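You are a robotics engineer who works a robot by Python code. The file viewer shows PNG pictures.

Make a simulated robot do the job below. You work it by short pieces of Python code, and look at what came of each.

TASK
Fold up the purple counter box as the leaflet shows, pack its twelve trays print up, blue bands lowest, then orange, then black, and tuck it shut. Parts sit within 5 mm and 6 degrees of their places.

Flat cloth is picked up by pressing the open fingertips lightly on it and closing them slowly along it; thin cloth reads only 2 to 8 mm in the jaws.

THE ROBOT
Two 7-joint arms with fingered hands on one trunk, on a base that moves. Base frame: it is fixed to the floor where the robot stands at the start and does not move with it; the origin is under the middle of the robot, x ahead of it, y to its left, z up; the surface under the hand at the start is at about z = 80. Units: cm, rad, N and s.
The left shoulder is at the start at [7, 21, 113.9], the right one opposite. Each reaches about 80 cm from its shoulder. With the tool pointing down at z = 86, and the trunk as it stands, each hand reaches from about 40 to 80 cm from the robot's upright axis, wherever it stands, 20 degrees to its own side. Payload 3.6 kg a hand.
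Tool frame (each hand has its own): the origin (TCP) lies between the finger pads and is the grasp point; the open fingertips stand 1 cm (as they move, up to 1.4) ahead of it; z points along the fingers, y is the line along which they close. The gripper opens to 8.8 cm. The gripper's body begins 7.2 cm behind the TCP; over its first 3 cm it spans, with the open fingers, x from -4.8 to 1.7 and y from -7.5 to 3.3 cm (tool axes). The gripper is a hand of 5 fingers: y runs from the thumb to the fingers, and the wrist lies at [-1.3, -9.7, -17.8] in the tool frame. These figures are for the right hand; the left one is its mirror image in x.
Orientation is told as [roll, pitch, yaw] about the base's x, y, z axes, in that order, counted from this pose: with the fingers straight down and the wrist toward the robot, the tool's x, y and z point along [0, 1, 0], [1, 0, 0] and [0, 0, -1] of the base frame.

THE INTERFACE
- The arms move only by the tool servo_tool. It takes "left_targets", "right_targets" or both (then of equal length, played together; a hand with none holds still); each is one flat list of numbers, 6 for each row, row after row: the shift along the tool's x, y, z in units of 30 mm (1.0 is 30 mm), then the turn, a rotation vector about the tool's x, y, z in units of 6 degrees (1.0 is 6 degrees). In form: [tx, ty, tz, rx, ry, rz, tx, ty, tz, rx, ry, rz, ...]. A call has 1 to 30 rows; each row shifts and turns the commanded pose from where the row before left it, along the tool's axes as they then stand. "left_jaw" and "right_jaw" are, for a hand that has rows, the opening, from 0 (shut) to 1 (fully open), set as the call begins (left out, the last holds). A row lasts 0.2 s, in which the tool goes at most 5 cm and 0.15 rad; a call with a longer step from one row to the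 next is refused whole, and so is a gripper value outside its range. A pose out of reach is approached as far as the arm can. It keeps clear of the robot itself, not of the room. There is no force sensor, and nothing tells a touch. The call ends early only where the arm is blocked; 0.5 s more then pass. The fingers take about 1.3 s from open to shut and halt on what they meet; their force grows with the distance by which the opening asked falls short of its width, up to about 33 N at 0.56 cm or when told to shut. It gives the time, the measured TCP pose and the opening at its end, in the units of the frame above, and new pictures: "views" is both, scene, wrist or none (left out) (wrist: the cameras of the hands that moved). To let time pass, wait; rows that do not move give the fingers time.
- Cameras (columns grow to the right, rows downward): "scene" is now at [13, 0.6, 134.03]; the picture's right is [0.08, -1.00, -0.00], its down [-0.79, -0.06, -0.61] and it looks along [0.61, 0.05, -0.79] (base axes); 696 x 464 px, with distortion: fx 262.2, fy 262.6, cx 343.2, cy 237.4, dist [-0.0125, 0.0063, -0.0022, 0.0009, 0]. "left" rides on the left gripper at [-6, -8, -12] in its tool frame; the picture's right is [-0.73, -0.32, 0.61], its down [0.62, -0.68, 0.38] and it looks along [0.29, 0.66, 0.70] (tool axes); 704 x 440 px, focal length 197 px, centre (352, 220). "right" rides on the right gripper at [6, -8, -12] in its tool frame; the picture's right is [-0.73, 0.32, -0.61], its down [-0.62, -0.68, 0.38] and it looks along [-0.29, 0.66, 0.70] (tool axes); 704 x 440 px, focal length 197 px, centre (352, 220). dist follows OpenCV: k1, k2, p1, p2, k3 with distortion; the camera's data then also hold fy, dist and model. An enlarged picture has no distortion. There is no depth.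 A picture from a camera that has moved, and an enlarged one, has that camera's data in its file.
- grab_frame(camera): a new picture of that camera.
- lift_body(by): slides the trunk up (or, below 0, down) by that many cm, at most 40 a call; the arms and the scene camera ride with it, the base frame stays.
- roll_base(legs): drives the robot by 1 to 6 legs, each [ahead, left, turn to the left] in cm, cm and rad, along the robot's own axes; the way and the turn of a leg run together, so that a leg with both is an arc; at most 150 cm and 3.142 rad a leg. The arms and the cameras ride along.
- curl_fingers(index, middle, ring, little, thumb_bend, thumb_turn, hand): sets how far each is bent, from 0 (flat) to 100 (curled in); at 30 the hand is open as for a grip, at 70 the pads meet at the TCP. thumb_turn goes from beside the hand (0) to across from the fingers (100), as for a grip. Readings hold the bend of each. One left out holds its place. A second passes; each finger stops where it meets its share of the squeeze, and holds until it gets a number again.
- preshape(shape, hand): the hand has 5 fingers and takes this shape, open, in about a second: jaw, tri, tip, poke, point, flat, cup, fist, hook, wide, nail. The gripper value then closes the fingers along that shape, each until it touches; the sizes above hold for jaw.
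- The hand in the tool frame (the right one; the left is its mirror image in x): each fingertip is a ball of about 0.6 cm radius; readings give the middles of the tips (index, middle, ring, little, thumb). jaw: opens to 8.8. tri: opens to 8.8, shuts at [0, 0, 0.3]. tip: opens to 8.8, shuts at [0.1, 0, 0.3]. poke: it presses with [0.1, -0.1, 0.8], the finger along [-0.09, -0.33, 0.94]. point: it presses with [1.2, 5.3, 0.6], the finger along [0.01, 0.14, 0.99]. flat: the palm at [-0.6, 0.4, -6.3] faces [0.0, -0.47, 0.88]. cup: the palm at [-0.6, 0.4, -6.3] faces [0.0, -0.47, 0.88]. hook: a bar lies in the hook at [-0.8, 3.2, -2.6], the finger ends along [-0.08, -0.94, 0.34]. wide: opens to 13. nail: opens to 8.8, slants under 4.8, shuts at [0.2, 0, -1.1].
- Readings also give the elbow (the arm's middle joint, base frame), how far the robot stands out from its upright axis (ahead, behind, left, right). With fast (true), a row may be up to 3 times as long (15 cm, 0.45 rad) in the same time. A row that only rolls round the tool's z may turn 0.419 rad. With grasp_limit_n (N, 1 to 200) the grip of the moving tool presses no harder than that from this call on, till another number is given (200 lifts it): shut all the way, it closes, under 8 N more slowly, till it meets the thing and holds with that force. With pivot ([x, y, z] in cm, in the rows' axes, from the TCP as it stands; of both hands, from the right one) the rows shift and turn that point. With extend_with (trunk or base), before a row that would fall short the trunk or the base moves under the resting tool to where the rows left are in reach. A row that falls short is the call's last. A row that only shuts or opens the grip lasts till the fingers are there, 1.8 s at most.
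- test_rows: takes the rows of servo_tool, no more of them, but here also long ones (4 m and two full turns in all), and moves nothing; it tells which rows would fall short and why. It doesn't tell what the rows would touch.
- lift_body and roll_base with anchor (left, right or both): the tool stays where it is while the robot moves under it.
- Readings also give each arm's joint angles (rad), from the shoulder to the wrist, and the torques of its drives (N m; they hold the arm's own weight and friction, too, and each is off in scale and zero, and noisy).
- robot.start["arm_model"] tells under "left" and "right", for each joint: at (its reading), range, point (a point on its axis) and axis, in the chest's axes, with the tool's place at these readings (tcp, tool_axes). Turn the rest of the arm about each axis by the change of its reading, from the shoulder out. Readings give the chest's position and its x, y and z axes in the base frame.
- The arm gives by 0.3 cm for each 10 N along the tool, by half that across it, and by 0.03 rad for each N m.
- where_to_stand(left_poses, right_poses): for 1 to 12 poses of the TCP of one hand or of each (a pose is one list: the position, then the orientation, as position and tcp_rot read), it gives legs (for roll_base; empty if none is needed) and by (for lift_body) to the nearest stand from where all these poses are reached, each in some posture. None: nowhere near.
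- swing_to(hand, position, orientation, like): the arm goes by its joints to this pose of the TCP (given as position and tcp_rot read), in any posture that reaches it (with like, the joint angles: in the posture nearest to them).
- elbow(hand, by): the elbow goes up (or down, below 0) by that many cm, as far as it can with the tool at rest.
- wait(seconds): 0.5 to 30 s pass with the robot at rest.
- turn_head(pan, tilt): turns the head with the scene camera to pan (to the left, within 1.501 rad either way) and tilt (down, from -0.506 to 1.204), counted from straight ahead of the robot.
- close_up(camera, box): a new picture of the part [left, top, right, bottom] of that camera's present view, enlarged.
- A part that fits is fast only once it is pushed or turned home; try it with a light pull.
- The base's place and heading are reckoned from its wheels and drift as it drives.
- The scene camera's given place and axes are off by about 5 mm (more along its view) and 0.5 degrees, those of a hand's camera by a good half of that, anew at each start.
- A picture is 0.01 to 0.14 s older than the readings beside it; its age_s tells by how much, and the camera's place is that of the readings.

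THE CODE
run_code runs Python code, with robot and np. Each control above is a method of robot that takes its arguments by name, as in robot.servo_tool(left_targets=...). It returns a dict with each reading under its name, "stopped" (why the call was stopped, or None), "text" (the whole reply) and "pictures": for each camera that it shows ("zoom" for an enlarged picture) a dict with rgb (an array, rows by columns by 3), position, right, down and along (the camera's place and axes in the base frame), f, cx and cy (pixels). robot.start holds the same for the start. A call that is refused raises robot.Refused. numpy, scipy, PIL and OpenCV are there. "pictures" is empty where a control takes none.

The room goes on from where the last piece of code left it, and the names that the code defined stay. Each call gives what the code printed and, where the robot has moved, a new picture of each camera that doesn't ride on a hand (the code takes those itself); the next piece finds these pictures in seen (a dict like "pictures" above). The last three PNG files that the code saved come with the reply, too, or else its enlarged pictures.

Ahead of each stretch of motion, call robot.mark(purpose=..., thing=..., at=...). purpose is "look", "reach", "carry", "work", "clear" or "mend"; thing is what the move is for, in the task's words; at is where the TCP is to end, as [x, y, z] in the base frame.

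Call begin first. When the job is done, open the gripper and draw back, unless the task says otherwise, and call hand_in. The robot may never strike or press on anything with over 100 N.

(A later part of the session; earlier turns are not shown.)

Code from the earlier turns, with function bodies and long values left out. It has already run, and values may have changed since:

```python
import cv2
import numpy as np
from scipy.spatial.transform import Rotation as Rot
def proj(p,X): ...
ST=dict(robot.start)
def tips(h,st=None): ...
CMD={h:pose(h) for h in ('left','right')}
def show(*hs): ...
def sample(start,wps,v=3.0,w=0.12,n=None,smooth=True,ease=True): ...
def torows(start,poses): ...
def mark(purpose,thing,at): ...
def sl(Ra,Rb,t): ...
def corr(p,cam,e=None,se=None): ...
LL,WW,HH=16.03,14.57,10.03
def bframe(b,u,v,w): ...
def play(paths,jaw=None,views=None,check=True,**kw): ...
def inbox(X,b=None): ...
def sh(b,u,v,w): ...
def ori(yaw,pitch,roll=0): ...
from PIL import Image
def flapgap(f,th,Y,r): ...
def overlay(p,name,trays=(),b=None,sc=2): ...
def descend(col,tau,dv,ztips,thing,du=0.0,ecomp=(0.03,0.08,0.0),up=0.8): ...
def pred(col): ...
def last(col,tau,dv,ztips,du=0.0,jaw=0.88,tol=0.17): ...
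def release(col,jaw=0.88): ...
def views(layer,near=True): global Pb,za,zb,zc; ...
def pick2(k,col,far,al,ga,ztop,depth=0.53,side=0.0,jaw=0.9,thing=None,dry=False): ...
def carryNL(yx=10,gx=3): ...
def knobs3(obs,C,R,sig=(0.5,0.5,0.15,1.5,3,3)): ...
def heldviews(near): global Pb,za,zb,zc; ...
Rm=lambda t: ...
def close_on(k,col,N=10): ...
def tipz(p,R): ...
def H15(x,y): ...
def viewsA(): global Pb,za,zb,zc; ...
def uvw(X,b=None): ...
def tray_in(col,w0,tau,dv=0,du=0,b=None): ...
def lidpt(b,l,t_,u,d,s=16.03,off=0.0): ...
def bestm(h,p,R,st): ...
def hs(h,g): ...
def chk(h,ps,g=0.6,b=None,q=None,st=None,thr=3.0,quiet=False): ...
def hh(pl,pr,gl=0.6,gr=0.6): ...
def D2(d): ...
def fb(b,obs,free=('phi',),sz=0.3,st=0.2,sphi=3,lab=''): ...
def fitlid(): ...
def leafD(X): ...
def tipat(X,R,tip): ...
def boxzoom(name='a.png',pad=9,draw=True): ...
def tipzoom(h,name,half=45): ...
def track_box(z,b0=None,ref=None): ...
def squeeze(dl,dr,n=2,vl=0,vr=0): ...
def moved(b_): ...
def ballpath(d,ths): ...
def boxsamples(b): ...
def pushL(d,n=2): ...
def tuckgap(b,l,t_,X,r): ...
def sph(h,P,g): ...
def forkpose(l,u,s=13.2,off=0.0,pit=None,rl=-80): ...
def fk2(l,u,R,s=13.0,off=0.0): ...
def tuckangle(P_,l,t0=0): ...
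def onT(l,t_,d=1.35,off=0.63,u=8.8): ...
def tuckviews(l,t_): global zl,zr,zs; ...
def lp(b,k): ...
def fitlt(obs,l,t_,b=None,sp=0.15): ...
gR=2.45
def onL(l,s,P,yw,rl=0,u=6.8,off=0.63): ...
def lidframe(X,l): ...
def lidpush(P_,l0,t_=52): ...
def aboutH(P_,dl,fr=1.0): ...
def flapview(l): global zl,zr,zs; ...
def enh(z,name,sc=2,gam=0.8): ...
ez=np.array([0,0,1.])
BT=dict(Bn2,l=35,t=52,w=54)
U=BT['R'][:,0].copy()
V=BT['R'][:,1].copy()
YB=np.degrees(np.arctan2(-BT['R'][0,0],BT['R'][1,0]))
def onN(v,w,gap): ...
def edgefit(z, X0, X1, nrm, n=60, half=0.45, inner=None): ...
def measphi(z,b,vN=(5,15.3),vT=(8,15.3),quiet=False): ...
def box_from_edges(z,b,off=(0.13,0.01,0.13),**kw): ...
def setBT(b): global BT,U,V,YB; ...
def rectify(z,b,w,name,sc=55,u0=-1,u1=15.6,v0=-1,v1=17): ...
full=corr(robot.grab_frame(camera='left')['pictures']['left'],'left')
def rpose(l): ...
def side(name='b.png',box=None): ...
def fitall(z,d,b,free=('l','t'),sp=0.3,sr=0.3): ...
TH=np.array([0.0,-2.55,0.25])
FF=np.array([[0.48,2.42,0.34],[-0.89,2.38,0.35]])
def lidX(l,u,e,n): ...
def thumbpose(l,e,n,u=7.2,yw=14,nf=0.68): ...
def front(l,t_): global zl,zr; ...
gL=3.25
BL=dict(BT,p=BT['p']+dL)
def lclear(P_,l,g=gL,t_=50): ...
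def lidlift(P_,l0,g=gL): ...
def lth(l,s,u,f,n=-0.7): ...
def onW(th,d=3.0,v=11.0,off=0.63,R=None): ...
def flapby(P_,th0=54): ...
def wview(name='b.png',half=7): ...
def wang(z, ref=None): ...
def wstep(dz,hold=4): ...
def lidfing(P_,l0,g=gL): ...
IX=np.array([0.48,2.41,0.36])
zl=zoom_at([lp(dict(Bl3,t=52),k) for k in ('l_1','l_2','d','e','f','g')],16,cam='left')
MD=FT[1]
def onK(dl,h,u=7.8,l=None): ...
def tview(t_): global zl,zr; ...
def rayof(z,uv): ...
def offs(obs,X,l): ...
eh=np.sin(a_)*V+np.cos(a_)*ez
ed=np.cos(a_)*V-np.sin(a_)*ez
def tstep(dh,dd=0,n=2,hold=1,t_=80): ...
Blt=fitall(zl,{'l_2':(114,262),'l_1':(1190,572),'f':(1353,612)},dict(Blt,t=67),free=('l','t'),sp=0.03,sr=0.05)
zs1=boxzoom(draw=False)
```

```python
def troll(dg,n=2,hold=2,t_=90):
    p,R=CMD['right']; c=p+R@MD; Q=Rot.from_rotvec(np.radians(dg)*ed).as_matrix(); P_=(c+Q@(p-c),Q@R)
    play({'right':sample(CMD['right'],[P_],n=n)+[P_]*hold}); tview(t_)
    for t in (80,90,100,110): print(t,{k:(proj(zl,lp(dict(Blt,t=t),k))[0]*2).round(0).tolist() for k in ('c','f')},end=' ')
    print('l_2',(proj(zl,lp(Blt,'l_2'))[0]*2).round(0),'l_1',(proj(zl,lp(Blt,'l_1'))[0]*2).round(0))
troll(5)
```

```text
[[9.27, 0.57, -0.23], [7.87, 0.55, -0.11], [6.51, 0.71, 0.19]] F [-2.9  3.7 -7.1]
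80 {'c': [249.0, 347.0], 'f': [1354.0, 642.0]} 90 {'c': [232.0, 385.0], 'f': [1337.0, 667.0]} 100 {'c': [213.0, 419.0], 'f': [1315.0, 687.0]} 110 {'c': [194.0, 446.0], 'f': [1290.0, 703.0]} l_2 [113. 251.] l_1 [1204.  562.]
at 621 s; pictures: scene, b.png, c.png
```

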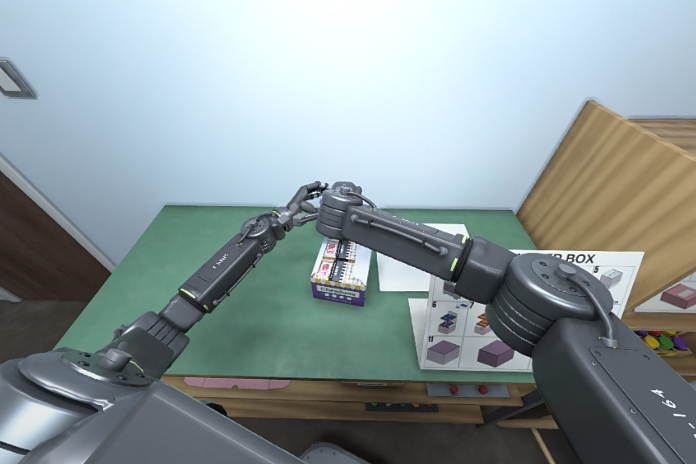

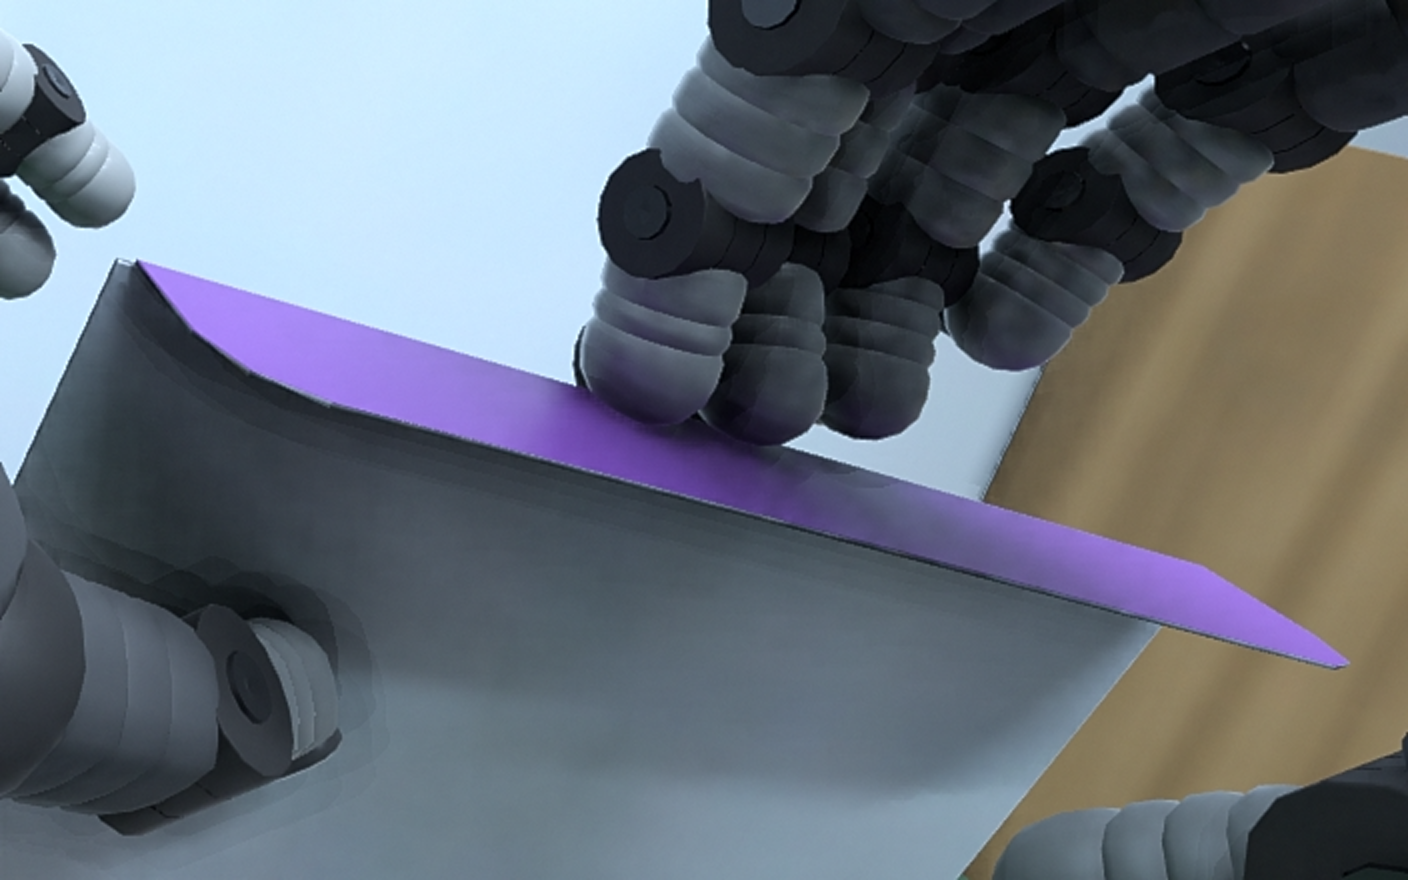

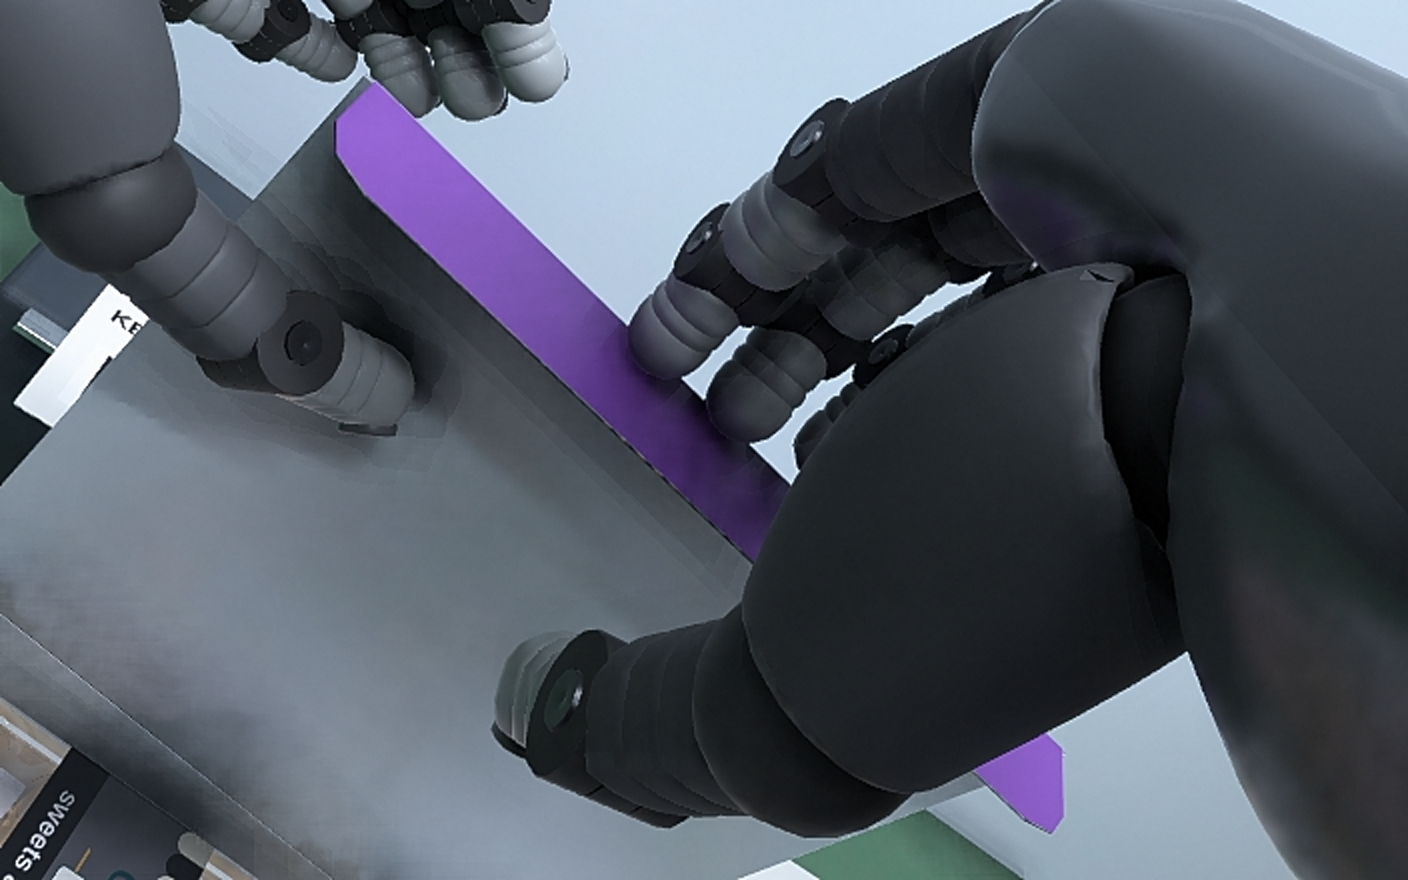

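```python
troll(5,t_=100); zs1=boxzoom(draw=False); measphi(zs1,BT,vN=(6,15.3),vT=(7,15.3)); show('right')
```

```text
[[9.17, 0.48, -0.17], [7.84, 0.54, -0.17], [6.49, 0.82, 0.13]] F [-0.6  0.9 -7.9]
80 {'c': [253.0, 330.0], 'f': [1375.0, 630.0]} 90 {'c': [235.0, 369.0], 'f': [1358.0, 655.0]} 100 {'c': [216.0, 403.0], 'f': [1336.0, 676.0]} 110 {'c': [196.0, 431.0], 'f': [1309.0, 692.0]} l_2 [114. 233.] l_1 [1223.  548.]
yaw -12.11 phiN 90.19 phiT 89.87 [(60, np.float64(0.007)), (60, np.float64(0.039)), (60, np.float64(0.026))] offs N 0.14 T -0.01 F 0.11
right p [ 63.67  15.54 105.57] z [ 0.39 -0.14 -0.91] y [ 0.92 -0.05  0.4 ] err [-0.17  0.05  0.36] 0.7deg gap 3.73 q [ 1.39 -0.27 -1.6   1.15  0.36 -1.21  1.31]
at 622 s; pictures: scene, b.png, c.png
```

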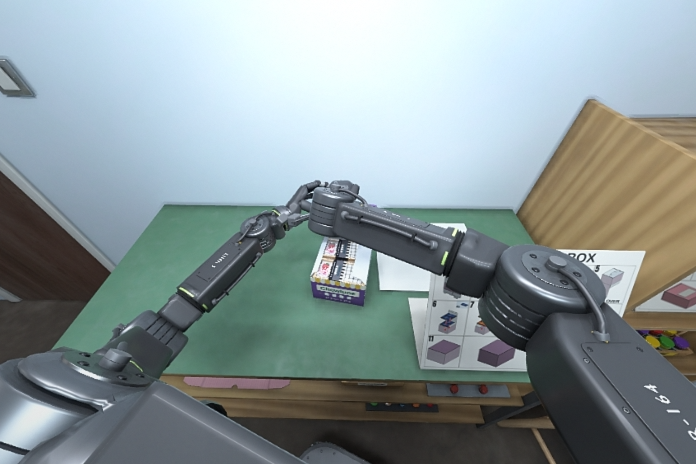

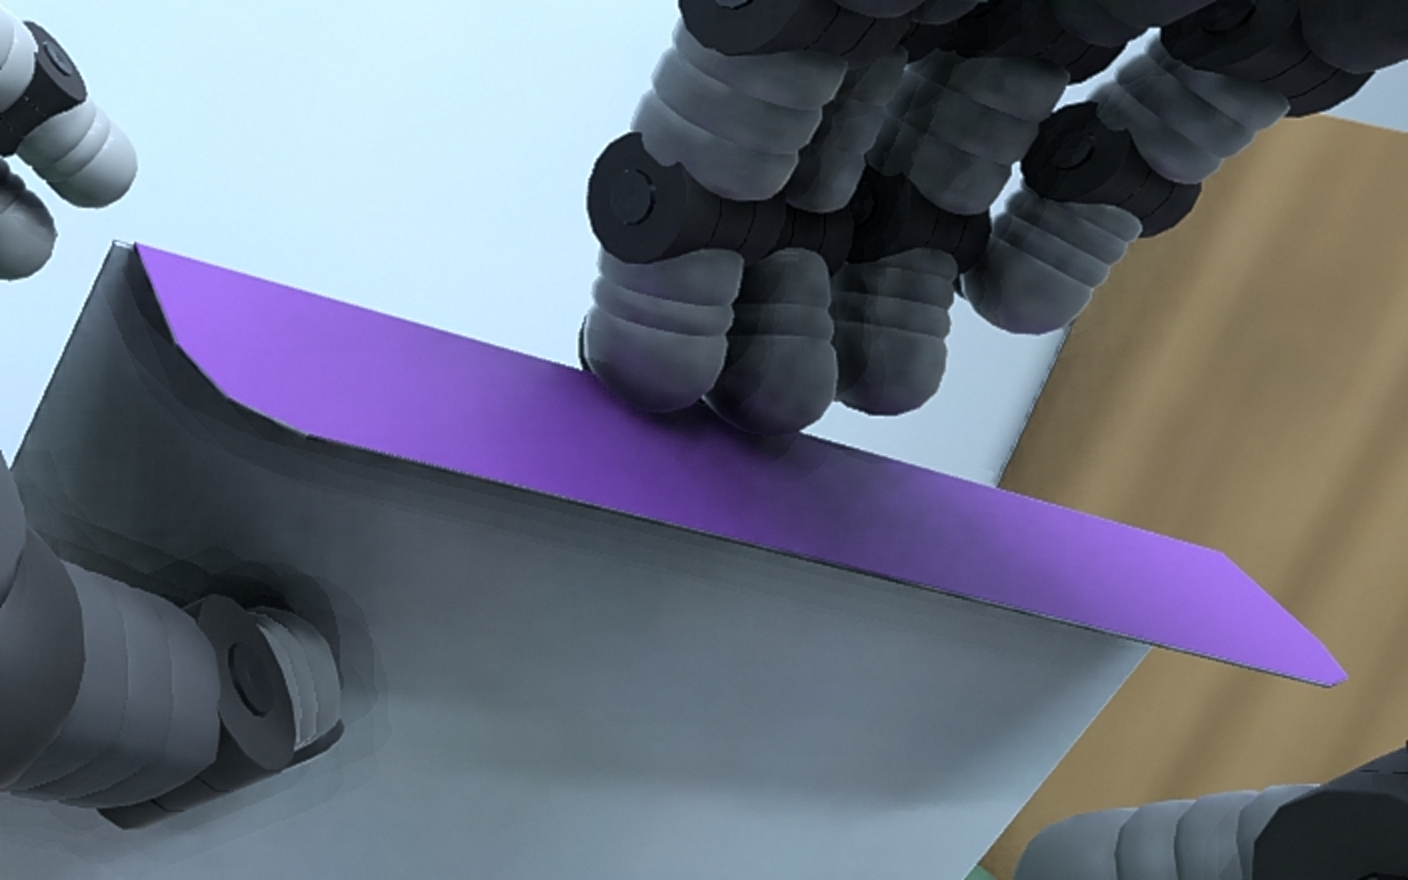

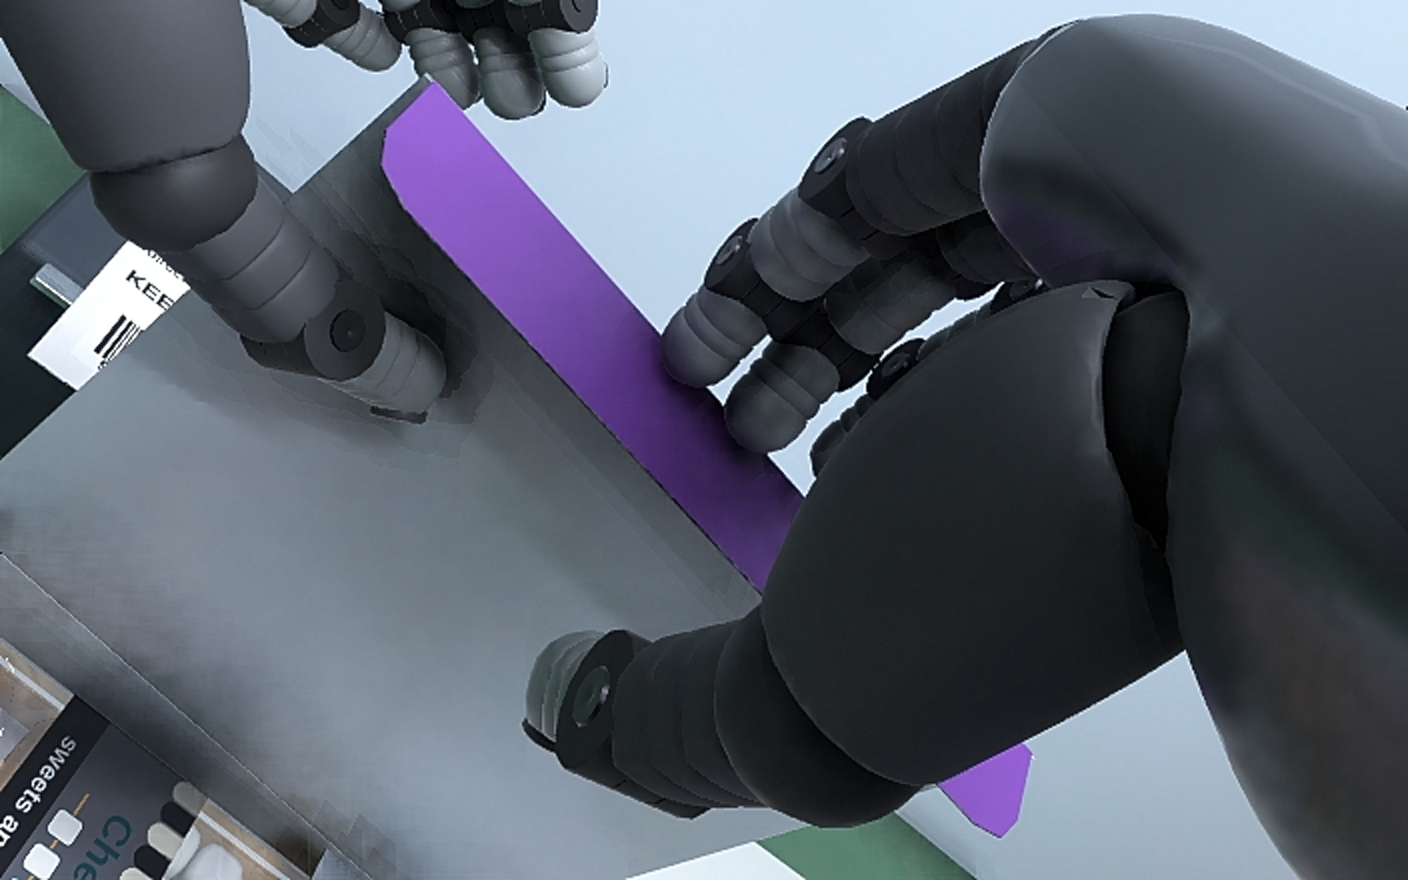

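```python
tstep(0.14,0.0,n=1,hold=10,t_=100)
import shutil; shutil.copy('b.png','a.png')
mark('clear','tuck',CMD['right'][0]+1.9*eh)
tstep(-1.9,0.0,n=3,hold=1,t_=90)
```

```text
[[9.21, 0.47, -0.15], [7.88, 0.53, -0.15], [6.53, 0.8, 0.15]] F [-1.2  1.6 -8.2]
70 {'c': [266.0, 288.0], 'f': [1385.0, 603.0]} 80 {'c': [252.0, 331.0], 'f': [1374.0, 631.0]} 90 {'c': [234.0, 370.0], 'f': [1357.0, 656.0]} 100 {'c': [215.0, 404.0], 'f': [1335.0, 677.0]} 110 {'c': [195.0, 432.0], 'f': [1309.0, 693.0]} l_2 [113. 234.] l_1 [1222.  549.]
[[9.36, 1.75, -0.07], [7.9, 1.87, 0.26], [6.56, 2.2, 0.35]] F [-1.4  1.3  0.9]
70 {'c': [266.0, 298.0], 'f': [1366.0, 614.0]} 80 {'c': [252.0, 340.0], 'f': [1355.0, 641.0]} 90 {'c': [235.0, 378.0], 'f': [1338.0, 666.0]} 100 {'c': [216.0, 412.0], 'f': [1316.0, 686.0]} 110 {'c': [196.0, 439.0], 'f': [1291.0, 702.0]} l_2 [117. 246.] l_1 [1207.  562.]
at 626 s; pictures: scene, a.png, b.png, c.png
```

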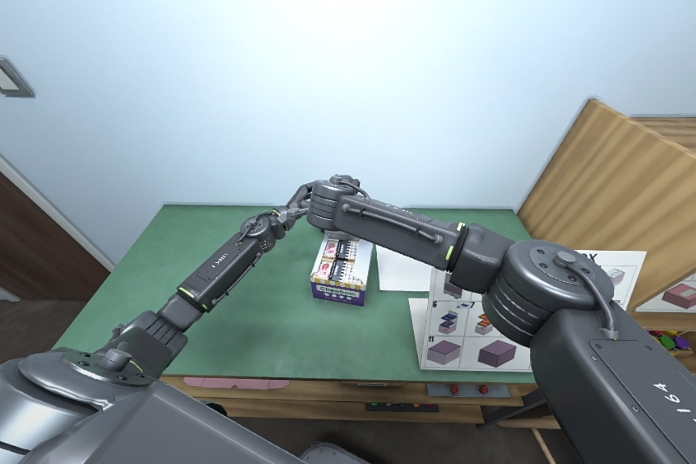

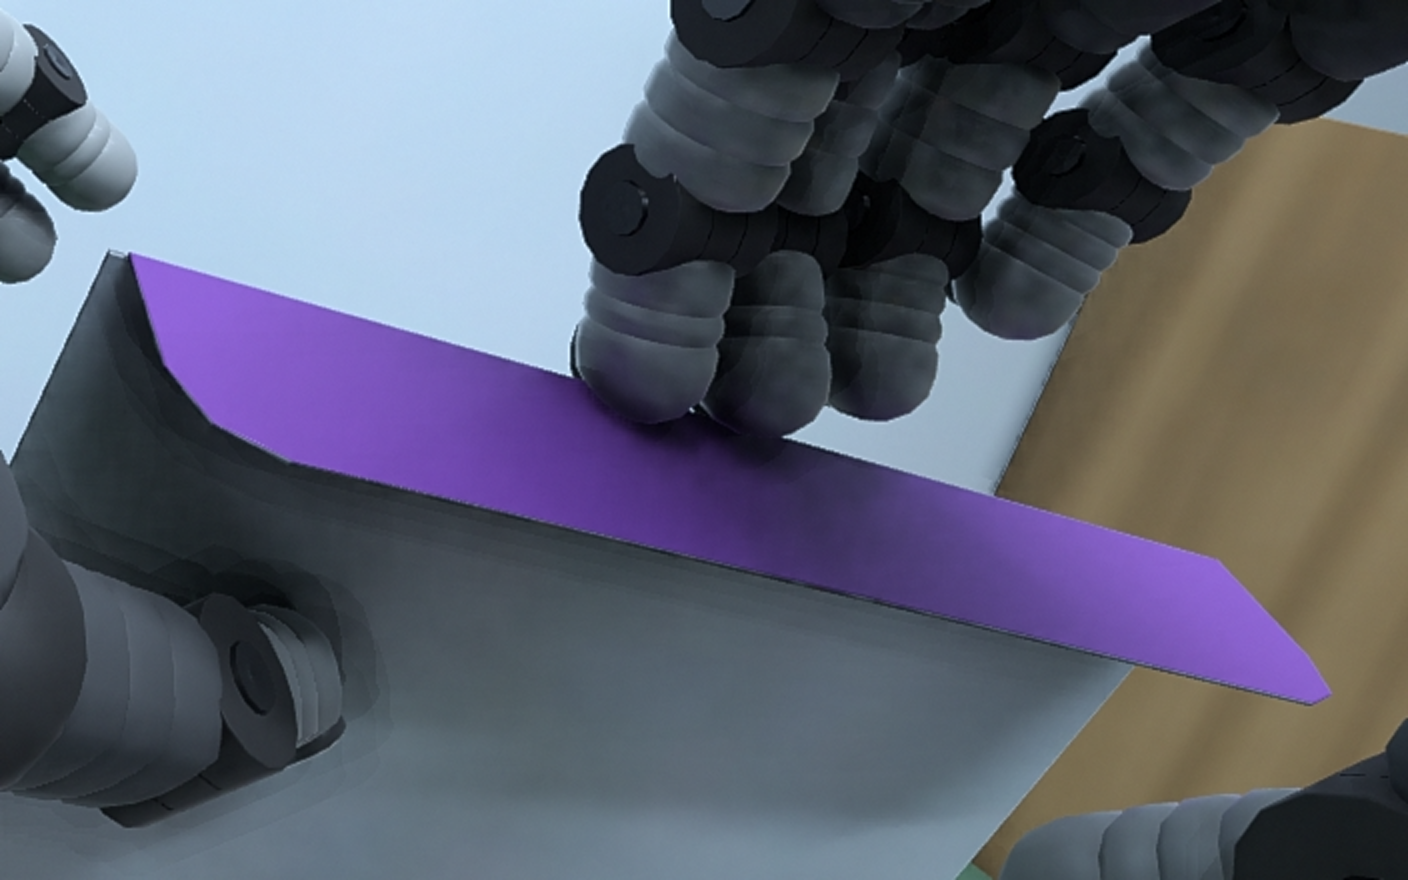

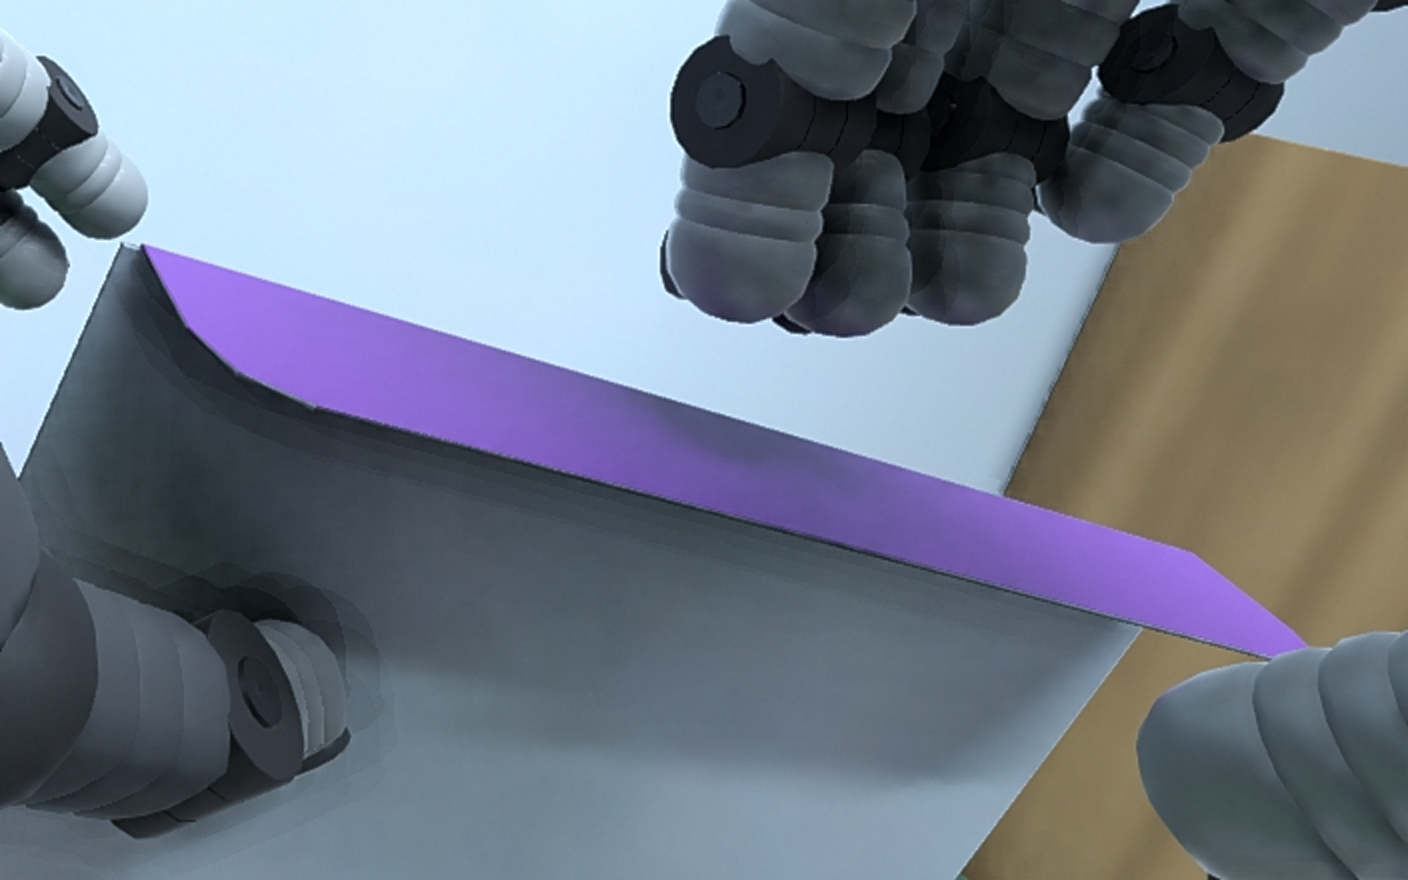

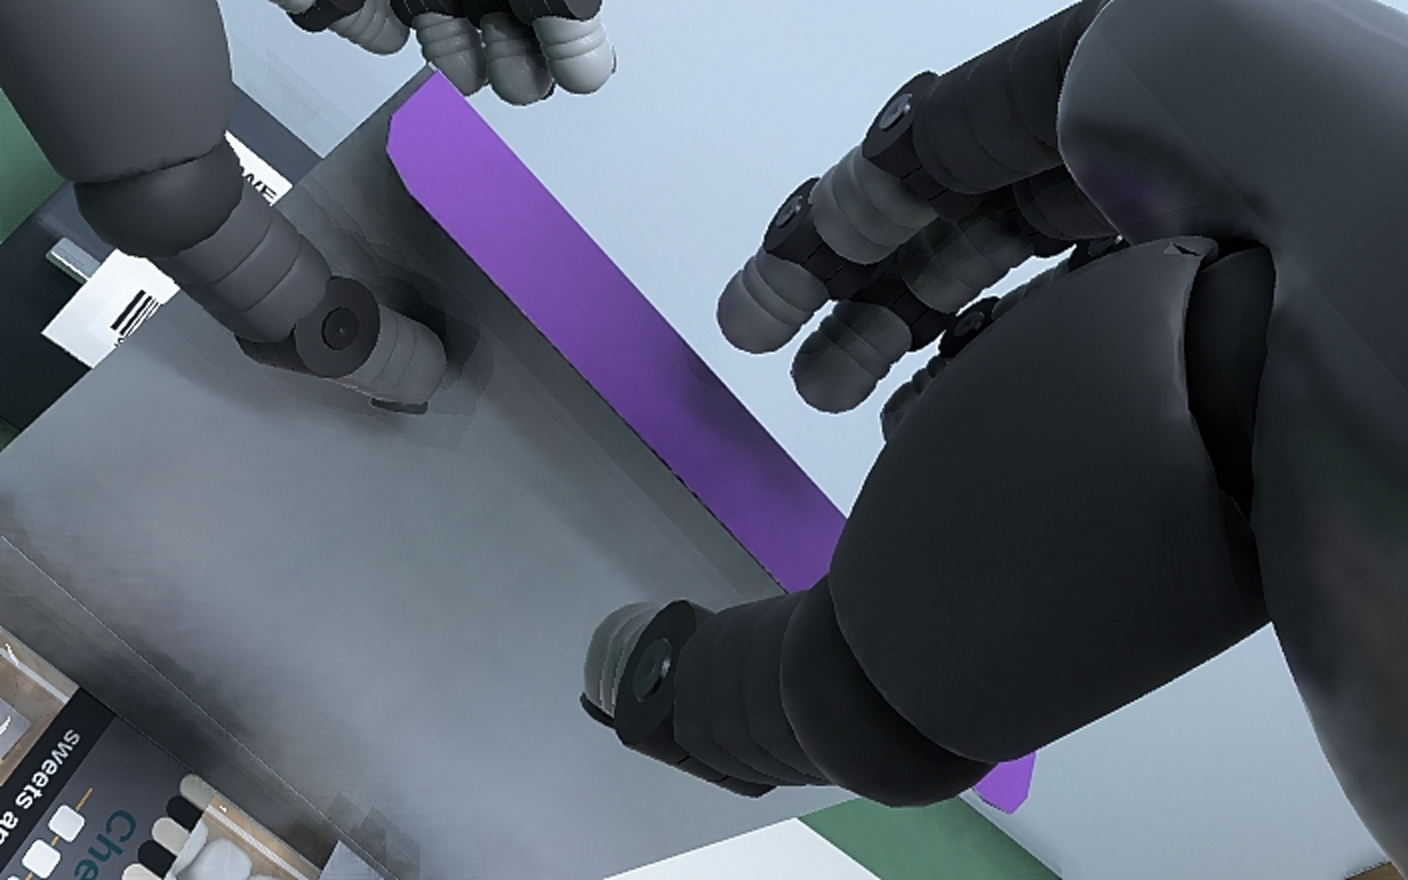

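```python
Blt=fitall(zl,{'l_2':(123,243),'l_1':(1194,551),'b':(186,326),'c':(237,372),'d':(313,406)},dict(Blt,t=90),free=('l','t'),sp=0.1,sr=0.1)
BT['t']=90; BL['t']=90; BT['l']=10.2
pl,Rl=CMD['left']
for yw,P_,rl in ((-12,33,-52),(-22,36,-52),(-26,40,-55)):
    R_=ori(YB+yw,P_,rl); cam=bframe(BL,26.5,16.3,12.2); PV=(cam-R_@[-6,-8,-12],R_)
    fake=dict(full,position=cam,right=R_@[-0.73,-0.32,0.61],down=R_@[0.62,-0.68,0.38],along=R_@[0.29,0.66,0.70])
    print(yw,inbox(PV[0],BL).round(1),proj(fake,[sh(BL,WW,LL,HH),sh(BL,7,17.3,11),sh(BL,WW,0,HH)]).round(0).tolist())
    psl=sample(CMD['left'],[(pl+3*U+0.6*V,Rl),(pl+7*U+1.5*V-1.5*ez,sl(Rl,R_,0.12)),(PV[0]+1.5*U+5*ez,sl(Rl,R_,0.7)),PV],v=2.4,w=0.11)
    chk('left',psl,gL,b=dict(BL,l=10.2),thr=4)
def lp2(l,s,P_,yw,u,rl=0,off=0.66): return tipat(lidX(l,u,s,off),ori(YB+yw,P_,rl),MD)
W_=[lp2(10.2,17.6,23,9,7.7,-3,off=1.3),lp2(10.2,15.6,22,11,7.6,0,off=1.1),lp2(14,15.0,21,12,7.6),lp2(30,14.9,18,14,7.6),lp2(50,14.4,15,14,7.5),lp2(66,13.5,13.5,14,7.5),thumbpose(78,17.2,-1.2)[0],thumbpose(80.3,16.85,-1.15)[0]]
psr=sample(CMD['right'],W_,v=1.9)
def lidpush2(P_,l0,t_=90):
    X,r,Nm=sph('right',P_,gR); Y=inbox(X,BT); f=np.array([n[:2] not in ('th','ca','wr','cu') for n in Nm])
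    for l in np.arange(l0,95,0.25):
        g1,i,n1=flapgap('l',l,Y[f],r[f])
        if g1>-0.01 and n1<0.3: break
    return float(l),round(float(tuckgap(BT,l,t_,X[f],r[f])[0]),2),round(float(tuckgap(BT,l,t_,X[~f],r[~f])[0]),2),lidframe(P_[0]+P_[1]@TH,l).round(2).tolist()
l=10.2
for p_ in psr: o_=lidpush2(p_,l); l=o_[0]; print(o_)
o=chk('right',psr,gR,thr=-9); print([round(float(x['q'][5]),2) for x in o])
```

```text
shift uvw [-0.12 -0.01 -0.02] rot [-0.03  0.01 -0.  ] {'l': '9.8+-0.4', 't': '91.7+-0.9'} {'l_2': [-0.0, -3.0], 'l_1': [-0.0, 1.0], 'b': [0.0, 5.0], 'c': [-1.0, -1.0], 'd': [1.0, -0.0]}
-12 [18.1  4.5  6.4] [[617.0, 238.0], [675.0, 202.0], [359.0, 202.0]]
left 11 {'N': (1.87, 'idx', 10), 'Kw': (2.6, 'idx', 10), 'n': (2.38, 'idx', 10), 'l': (-0.14, 'th', 0), 'table': (3.53, 'th', 10)} arm: m 0.35 clr 9.9 err 0.0 [ 0.37  0.56 -0.1   0.75 -0.86  1.07  1.92] [ 34.  44. 102.]
-22 [16.1  5.9  7.1] [[543.0, 235.0], [577.0, 203.0], [326.0, 213.0]]
left 12 {'N': (-0.53, 'idx', 11), 'Kw': (1.76, 'ring', 11), 'n': (-0.11, 'idx', 10), 'l': (-0.16, 'th', 0)} arm: m 0.15 clr 10.0 err 0.0 [ 0.48  0.54 -0.16  0.61 -0.87  1.27  1.84] [ 36.  42. 104.]
-26 [14.7  6.8  8.3] [[509.0, 249.0], [536.0, 220.0], [305.0, 229.0]]
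left 11 {'N': (-0.44, 'ring', 9), 'Kw': (1.64, 'lit', 10), 'n': (-0.46, 'mid+', 10), 'l': (-0.13, 'th', 0), 'table': (3.7, 'wrist', 10)} arm: m 0.03 clr 9.8 err 0.0 [ 0.59  0.57 -0.47  0.47 -0.57  1.39  1.72] [ 38.  41. 105.]
(10.2, 1.27, 1.35, [7.95, 16.67, -3.97])
(10.2, 0.55, 1.01, [7.66, 15.44, -3.68])
(12.7, 0.22, 1.64, [7.54, 14.52, -4.1])
(19.45, 0.31, 1.51, [7.45, 14.91, -4.18])
(26.45, 0.44, 1.33, [7.38, 15.67, -4.1])
(33.45, 0.53, 1.19, [7.31, 16.36, -3.93])
(40.2, 0.6, 1.19, [7.26, 16.85, -3.77])
(47.45, 0.8, 1.13, [7.22, 17.27, -3.4])
(54.45, 1.08, 1.07, [7.21, 17.48, -3.06])
(61.7, 1.43, 0.96, [7.21, 17.59, -2.6])
(69.2, 2.03, 0.7, [7.2, 17.4, -2.02])
(76.95, 2.58, 0.49, [7.2, 17.2, -1.39])
(79.7, 2.97, 0.12, [7.2, 16.84, -1.33])
right 13 {} arm: m 0.14 clr 10.6 err 0.0 [ 1.15 -0.1  -1.71  1.4   0.3  -1.14  1.4 ] [ 27. -10. 113.]
[-1.17, -1.07, -1.05, -1.09, -1.12, -1.16, -1.19, -1.21, -1.21, -1.21, -1.19, -1.16, -1.14]
at 626 s; pictures: none, as the robot has not moved
```

```python
import inspect
for cam,nm in (('scene','a.png'),('left','b.png'),('right','c.png')):
    p=robot.grab_frame(camera=cam)['pictures'][cam]
    Image.fromarray(cv2.resize(np.asarray(p['rgb']).astype(np.uint8),None,fx=1.6,fy=1.6,interpolation=cv2.INTER_CUBIC)).save(nm)
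show()
print(TH,MD,IX,FF)
for p,R in psr: print(inbox(p,BT).round(2), inbox(p+R@MD,BT).round(2), inbox(p+R@TH,BT).round(2))
print(inbox(tips('left'),BL).round(2)); print(inbox(tips('right'),BT).round(2))
```

```text
left p [ 70.09  18.65 103.6 ] z [ 0.22 -0.95 -0.24] y [0.89 0.09 0.44] err [0.01 0.07 0.17] 0.1deg gap 5.19 q [ 0.24  0.69 -0.2   1.52 -0.82  0.25  2.59]
right p [ 63.64  15.62 107.  ] z [ 0.38 -0.14 -0.92] y [ 0.92 -0.05  0.39] err [0.09 0.07 0.06] 0.2deg gap 3.62 q [ 1.41 -0.26 -1.58  1.18  0.38 -1.24  1.28]
[ 0.   -2.55  0.25] [-0.89  2.34  0.37] [0.48 2.41 0.36] [[ 0.48  2.42  0.34]
 [-0.89  2.38  0.35]]
[ 8.31  4.64 26.96] [ 7.76  2.25 27.59] [ 7.95  6.86 25.73]
[ 8.07  4.13 25.78] [ 7.6   1.71 26.34] [ 7.66  6.36 24.58]
[ 8.    4.96 24.45] [ 7.6   2.51 24.95] [ 7.54  7.19 23.29]
[ 7.96  6.65 23.81] [ 7.6   4.19 24.26] [ 7.45  8.9  22.7 ]
[ 7.92  8.38 23.3 ] [ 7.6   5.91 23.7 ] [ 7.38 10.65 22.24]
[ 7.88 10.01 22.52] [ 7.58  7.52 22.87] [ 7.31 12.3  21.51]
[ 7.84 11.46 21.43] [ 7.54  8.96 21.74] [ 7.26 13.76 20.47]
[ 7.8  12.7  20.12] [ 7.51 10.2  20.39] [ 7.22 15.02 19.2 ]
[ 7.79 13.67 18.59] [ 7.5  11.16 18.82] [ 7.21 16.   17.71]
[ 7.79 14.38 16.93] [ 7.5  11.87 17.13] [ 7.21 16.72 16.07]
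[ 7.79 14.63 15.14] [ 7.5  12.12 15.31] [ 7.2  16.99 14.32]
[ 7.79 14.7  13.33] [ 7.5  12.19 13.46] [ 7.2  17.07 12.56]
[ 7.79 14.45 12.57] [ 7.49 11.95 12.76] [ 7.2  16.8  11.74]
[[12.83 -3.05 25.25]
 [13.43 -3.49 23.95]
 [14.25 -3.89 22.95]
 [15.68 -4.06 22.21]
 [11.3   2.32 22.  ]]
[[ 9.36  3.3  27.47]
 [ 7.9   3.   27.65]
 [ 6.56  2.97 27.99]
 [ 5.41  3.19 29.21]
 [ 8.1   7.64 25.62]]
at 626 s; pictures: a.png, b.png, c.png
```

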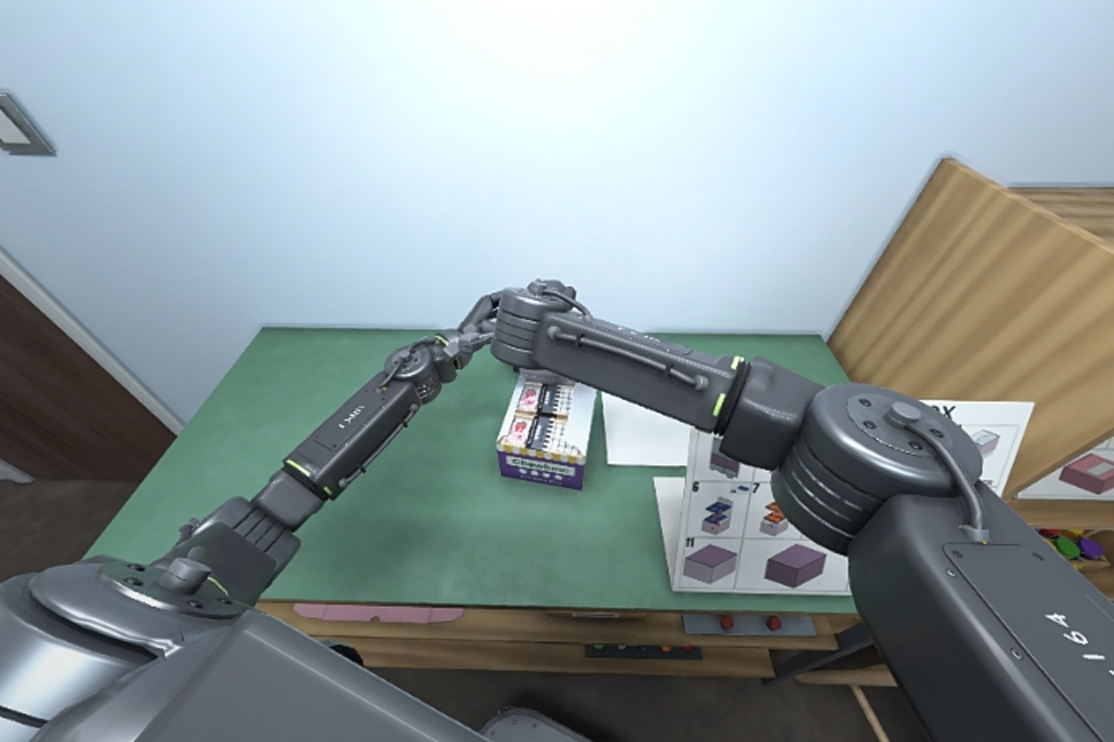

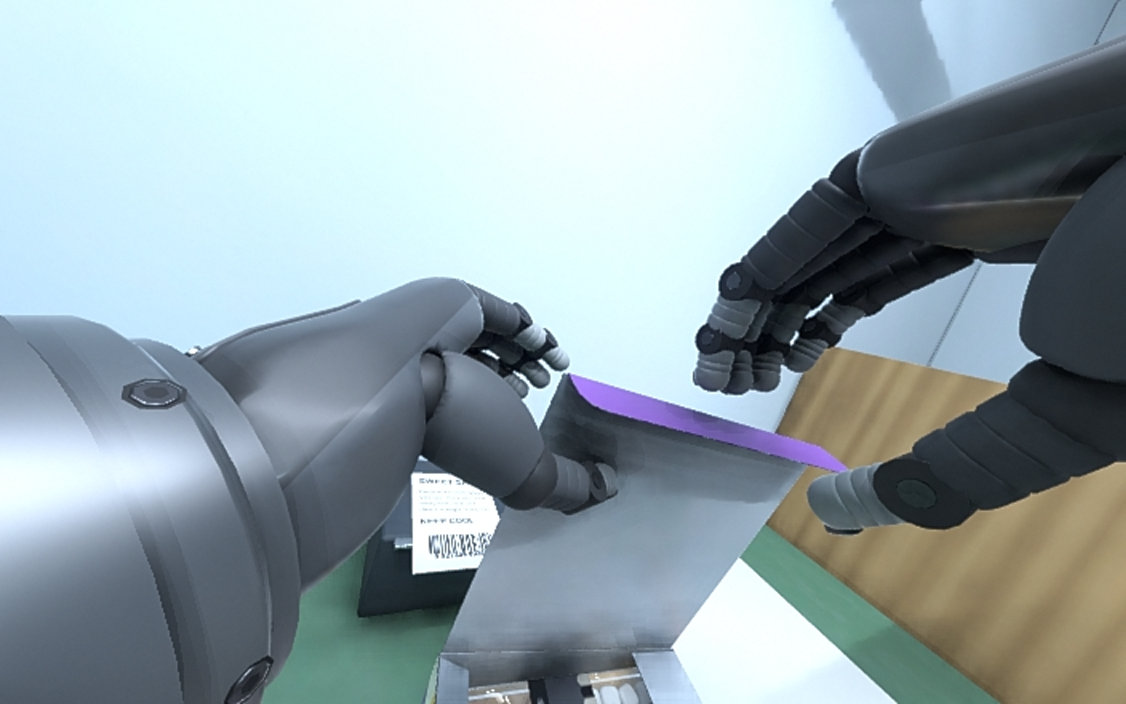

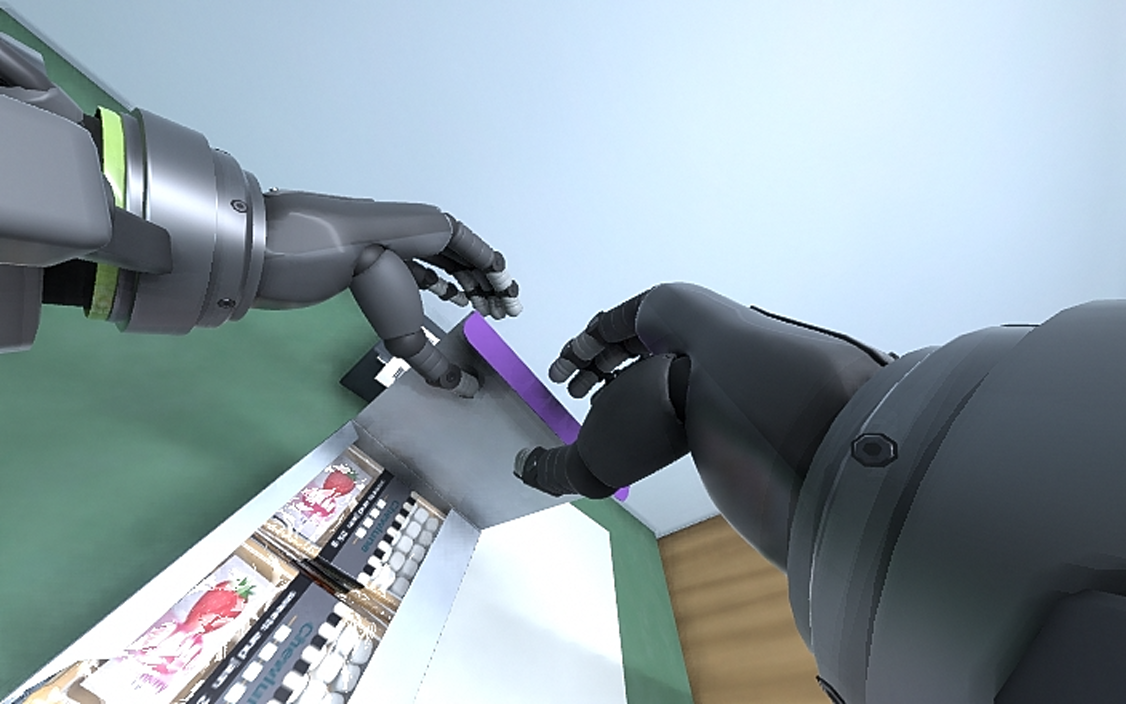

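```python
pL,RL=CMD['left']
Rv=ori(YB-12,33,-52); cam=bframe(BL,26.5,16.3,12.2); PV=(cam-Rv@np.array([-6,-8,-12.]),Rv)
print(inbox(PV[0],BL))
psl=sample(CMD['left'],[(pL+3*U+0.6*V,RL),(pL+7*U+1.5*V-1.5*ez,sl(RL,Rv,0.12) if False else RL),PV],v=2.6,w=0.12)
print(len(psl))
dly=5
pr=[CMD['right']]*dly+list(psr); pl=list(psl)+[psl[-1]]*(len(pr)-len(psl)); pr=pr+[pr[-1]]*(len(pl)-len(pr))
ls=[10.2]*(dly+2)
for p,R in pr[dly+2:]:
    Y=inbox(p+R@MD,BT); d=np.hypot(Y[1],Y[2]-HH); ls.append(max(10.2,np.degrees(np.arctan2(Y[1],Y[2]-HH)+np.arcsin(0.66/d))))
print(np.round(ls,1))
o=chk('left',pl,gL,b=[dict(BL,l=l_) for l_ in ls])
for j,P_ in enumerate(pl[:12]): print(j,lclear(P_,ls[j],gL,90),o[j]['q'].round(2))
print(hh(pl,pr,gL,gR))
print(robot.test_rows(left_targets=torows(CMD['left'],pl),right_targets=torows(CMD['right'],pr))['text'][:400])
```

```text
[18.1   4.48  6.4 ]
11
[10.2 10.2 10.2 10.2 10.2 10.2 10.2 12.  18.9 25.9 32.9 40.  47.2 54.4 61.8 69.3 77.3 80.2]
left 18 {'N': (1.87, 'idx', 17), 'Kw': (2.59, 'idx', 9), 'n': (2.14, 'idx', 9), 'l': (-0.14, 'th', 0)} arm: m 0.35 clr 10.3 err 0.0 [ 0.37  0.56 -0.1   0.75 -0.86  1.07  1.92] [ 34.  44. 102.]
0 {'th': (-0.14, -0.5, 2.3), 'fing': (4.44, 2.8, 4.6), 'lit': (5.52, 5.6, 7.3), 'palm': (4.39, 0.6, 4.6), 'box': 11.13} [ 0.22  0.68 -0.17  1.49 -0.81  0.29  2.58]
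1 {'th': (0.43, -1.0, 3.2), 'fing': (4.72, 5.0, 5.0), 'lit': (6.43, 5.1, 8.1), 'palm': (6.67, 0.1, 6.9), 'box': 11.13} [ 0.18  0.7  -0.11  1.48 -0.79  0.35  2.56]
2 {'th': (2.47, -1.6, 4.7), 'fing': (5.46, 4.4, 6.0), 'lit': (7.8, 4.5, 9.5), 'palm': (8.92, -0.5, 9.1), 'box': 10.84} [ 0.15  0.7  -0.05  1.45 -0.77  0.42  2.54]
3 {'th': (3.86, -2.2, 6.6), 'fing': (5.86, 3.8, 6.9), 'lit': (8.53, 4.0, 10.9), 'palm': (10.07, -0.9, 10.4), 'box': 9.72} [ 0.15  0.69 -0.01  1.38 -0.76  0.51  2.48]
4 {'th': (4.47, -2.9, 8.8), 'fing': (5.09, 3.0, 7.5), 'lit': (8.11, 3.6, 11.8), 'palm': (9.92, -1.2, 10.5), 'box': 7.67} [ 0.19  0.67 -0.02  1.28 -0.78  0.64  2.39]
5 {'th': (5.11, -3.8, 11.0), 'fing': (4.29, 2.1, 8.6), 'lit': (7.57, 2.9, 12.9), 'palm': (9.73, -1.7, 11.0), 'box': 5.76} [ 0.22  0.65 -0.03  1.19 -0.79  0.74  2.3 ]
6 {'th': (5.79, -4.8, 13.1), 'fing': (3.57, 1.1, 9.8), 'lit': (7.0, 2.2, 14.2), 'palm': (9.55, -2.4, 11.7), 'box': 4.25} [ 0.25  0.64 -0.05  1.1  -0.81  0.83  2.21]
7 {'th': (6.46, -5.7, 14.8), 'fing': (3.01, 0.3, 11.1), 'lit': (6.46, 1.4, 15.5), 'palm': (9.33, -2.9, 12.6), 'box': 3.54} [ 0.28  0.62 -0.06  1.01 -0.82  0.9   2.13]
8 {'th': (7.29, -6.7, 15.6), 'fing': (2.63, -0.6, 12.5), 'lit': (5.97, 0.5, 16.9), 'palm': (9.02, -3.1, 13.4), 'box': 2.9} [ 0.31  0.59 -0.08  0.92 -0.83  0.97  2.05]
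9 {'th': (8.54, -8.1, 16.4), 'fing': (2.74, -1.9, 13.7), 'lit': (6.06, -1.0, 18.2), 'palm': (8.84, -3.7, 14.2), 'box': 2.06} [ 0.35  0.57 -0.09  0.81 -0.85  1.04  1.96]
10 {'th': (9.24, -9.0, 16.3), 'fing': (3.09, -2.6, 14.0), 'lit': (6.34, -2.0, 18.7), 'palm': (8.72, -3.8, 14.4), 'box': 1.87} [ 0.37  0.56 -0.1   0.75 -0.86  1.07  1.92]
11 {'th': (9.23, -9.0, 15.5), 'fing': (3.09, -2.6, 13.7), 'lit': (6.34, -2.4, 18.5), 'palm': (8.53, -3.3, 13.9), 'box': 1.87} [ 0.37  0.56 -0.1   0.75 -0.86  1.07  1.92]
(5.4, 'cam', 'cam', 0)
every row is in reach
left fingertips at the last pose, as now bent (base frame): [[68.6, 23.7, 88.4], [69.6, 24.3, 87.4], [70.5, 25.0, 86.8], [71.5, 26.3, 86.6], [64.0, 26.1, 84.6]]
right fingertips at the last pose, as now bent (base frame): [[57.2, 17.4, 92.9], [57.3, 16.0, 92.8], [57.3, 14.6, 93.1], [57.2, 13.3, 94.2], [52.4, 16.7, 91.8]]
at 626 s; pictures: scene
```

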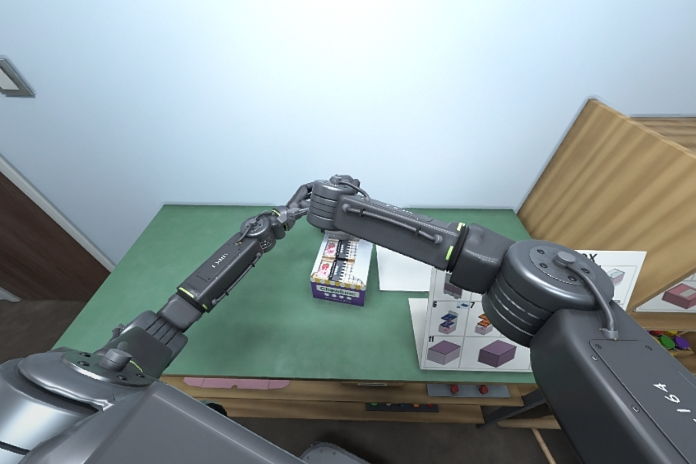

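```python
mark('clear','lid of the purple counter box',psl[-1][0])
r=play({'left':psl}); show('left')
for cam_,nm in (('left','b.png'),('right','c.png')):
    p=corr(robot.grab_frame(camera=cam_)['pictures'][cam_],cam_)
    b=dict(BL if cam_=='left' else BT,l=10.2,t=90)
    overlay(p,nm,[],b,sc=2)
    print(cam_,{l_:[(proj(p,lp(dict(b,l=l_),k))[0]*2).round(0).tolist() for k in ('l_2','l_1')] for l_ in (10,15,20,30)})
```

```text
left p [66.15 25.24 86.41] z [-0.02 -0.86 -0.52] y [ 0.77 -0.34  0.54] err [-0.42  0.06 -0.12] 0.2deg gap 5.23 q [ 0.35  0.58 -0.13  0.78 -0.81  1.04  1.91]
left {10: [[753.0, -10.0], [944.0, 118.0]], 15: [[779.0, -30.0], [970.0, 112.0]], 20: [[808.0, -49.0], [997.0, 107.0]], 30: [[878.0, -76.0], [1056.0, 107.0]]}
right {10: [[592.0, 388.0], [792.0, 604.0]], 15: [[574.0, 402.0], [788.0, 629.0]], 20: [[551.0, 420.0], [783.0, 657.0]], 30: [[491.0, 469.0], [762.0, 723.0]]}
at 629 s; pictures: scene, b.png, c.png
```

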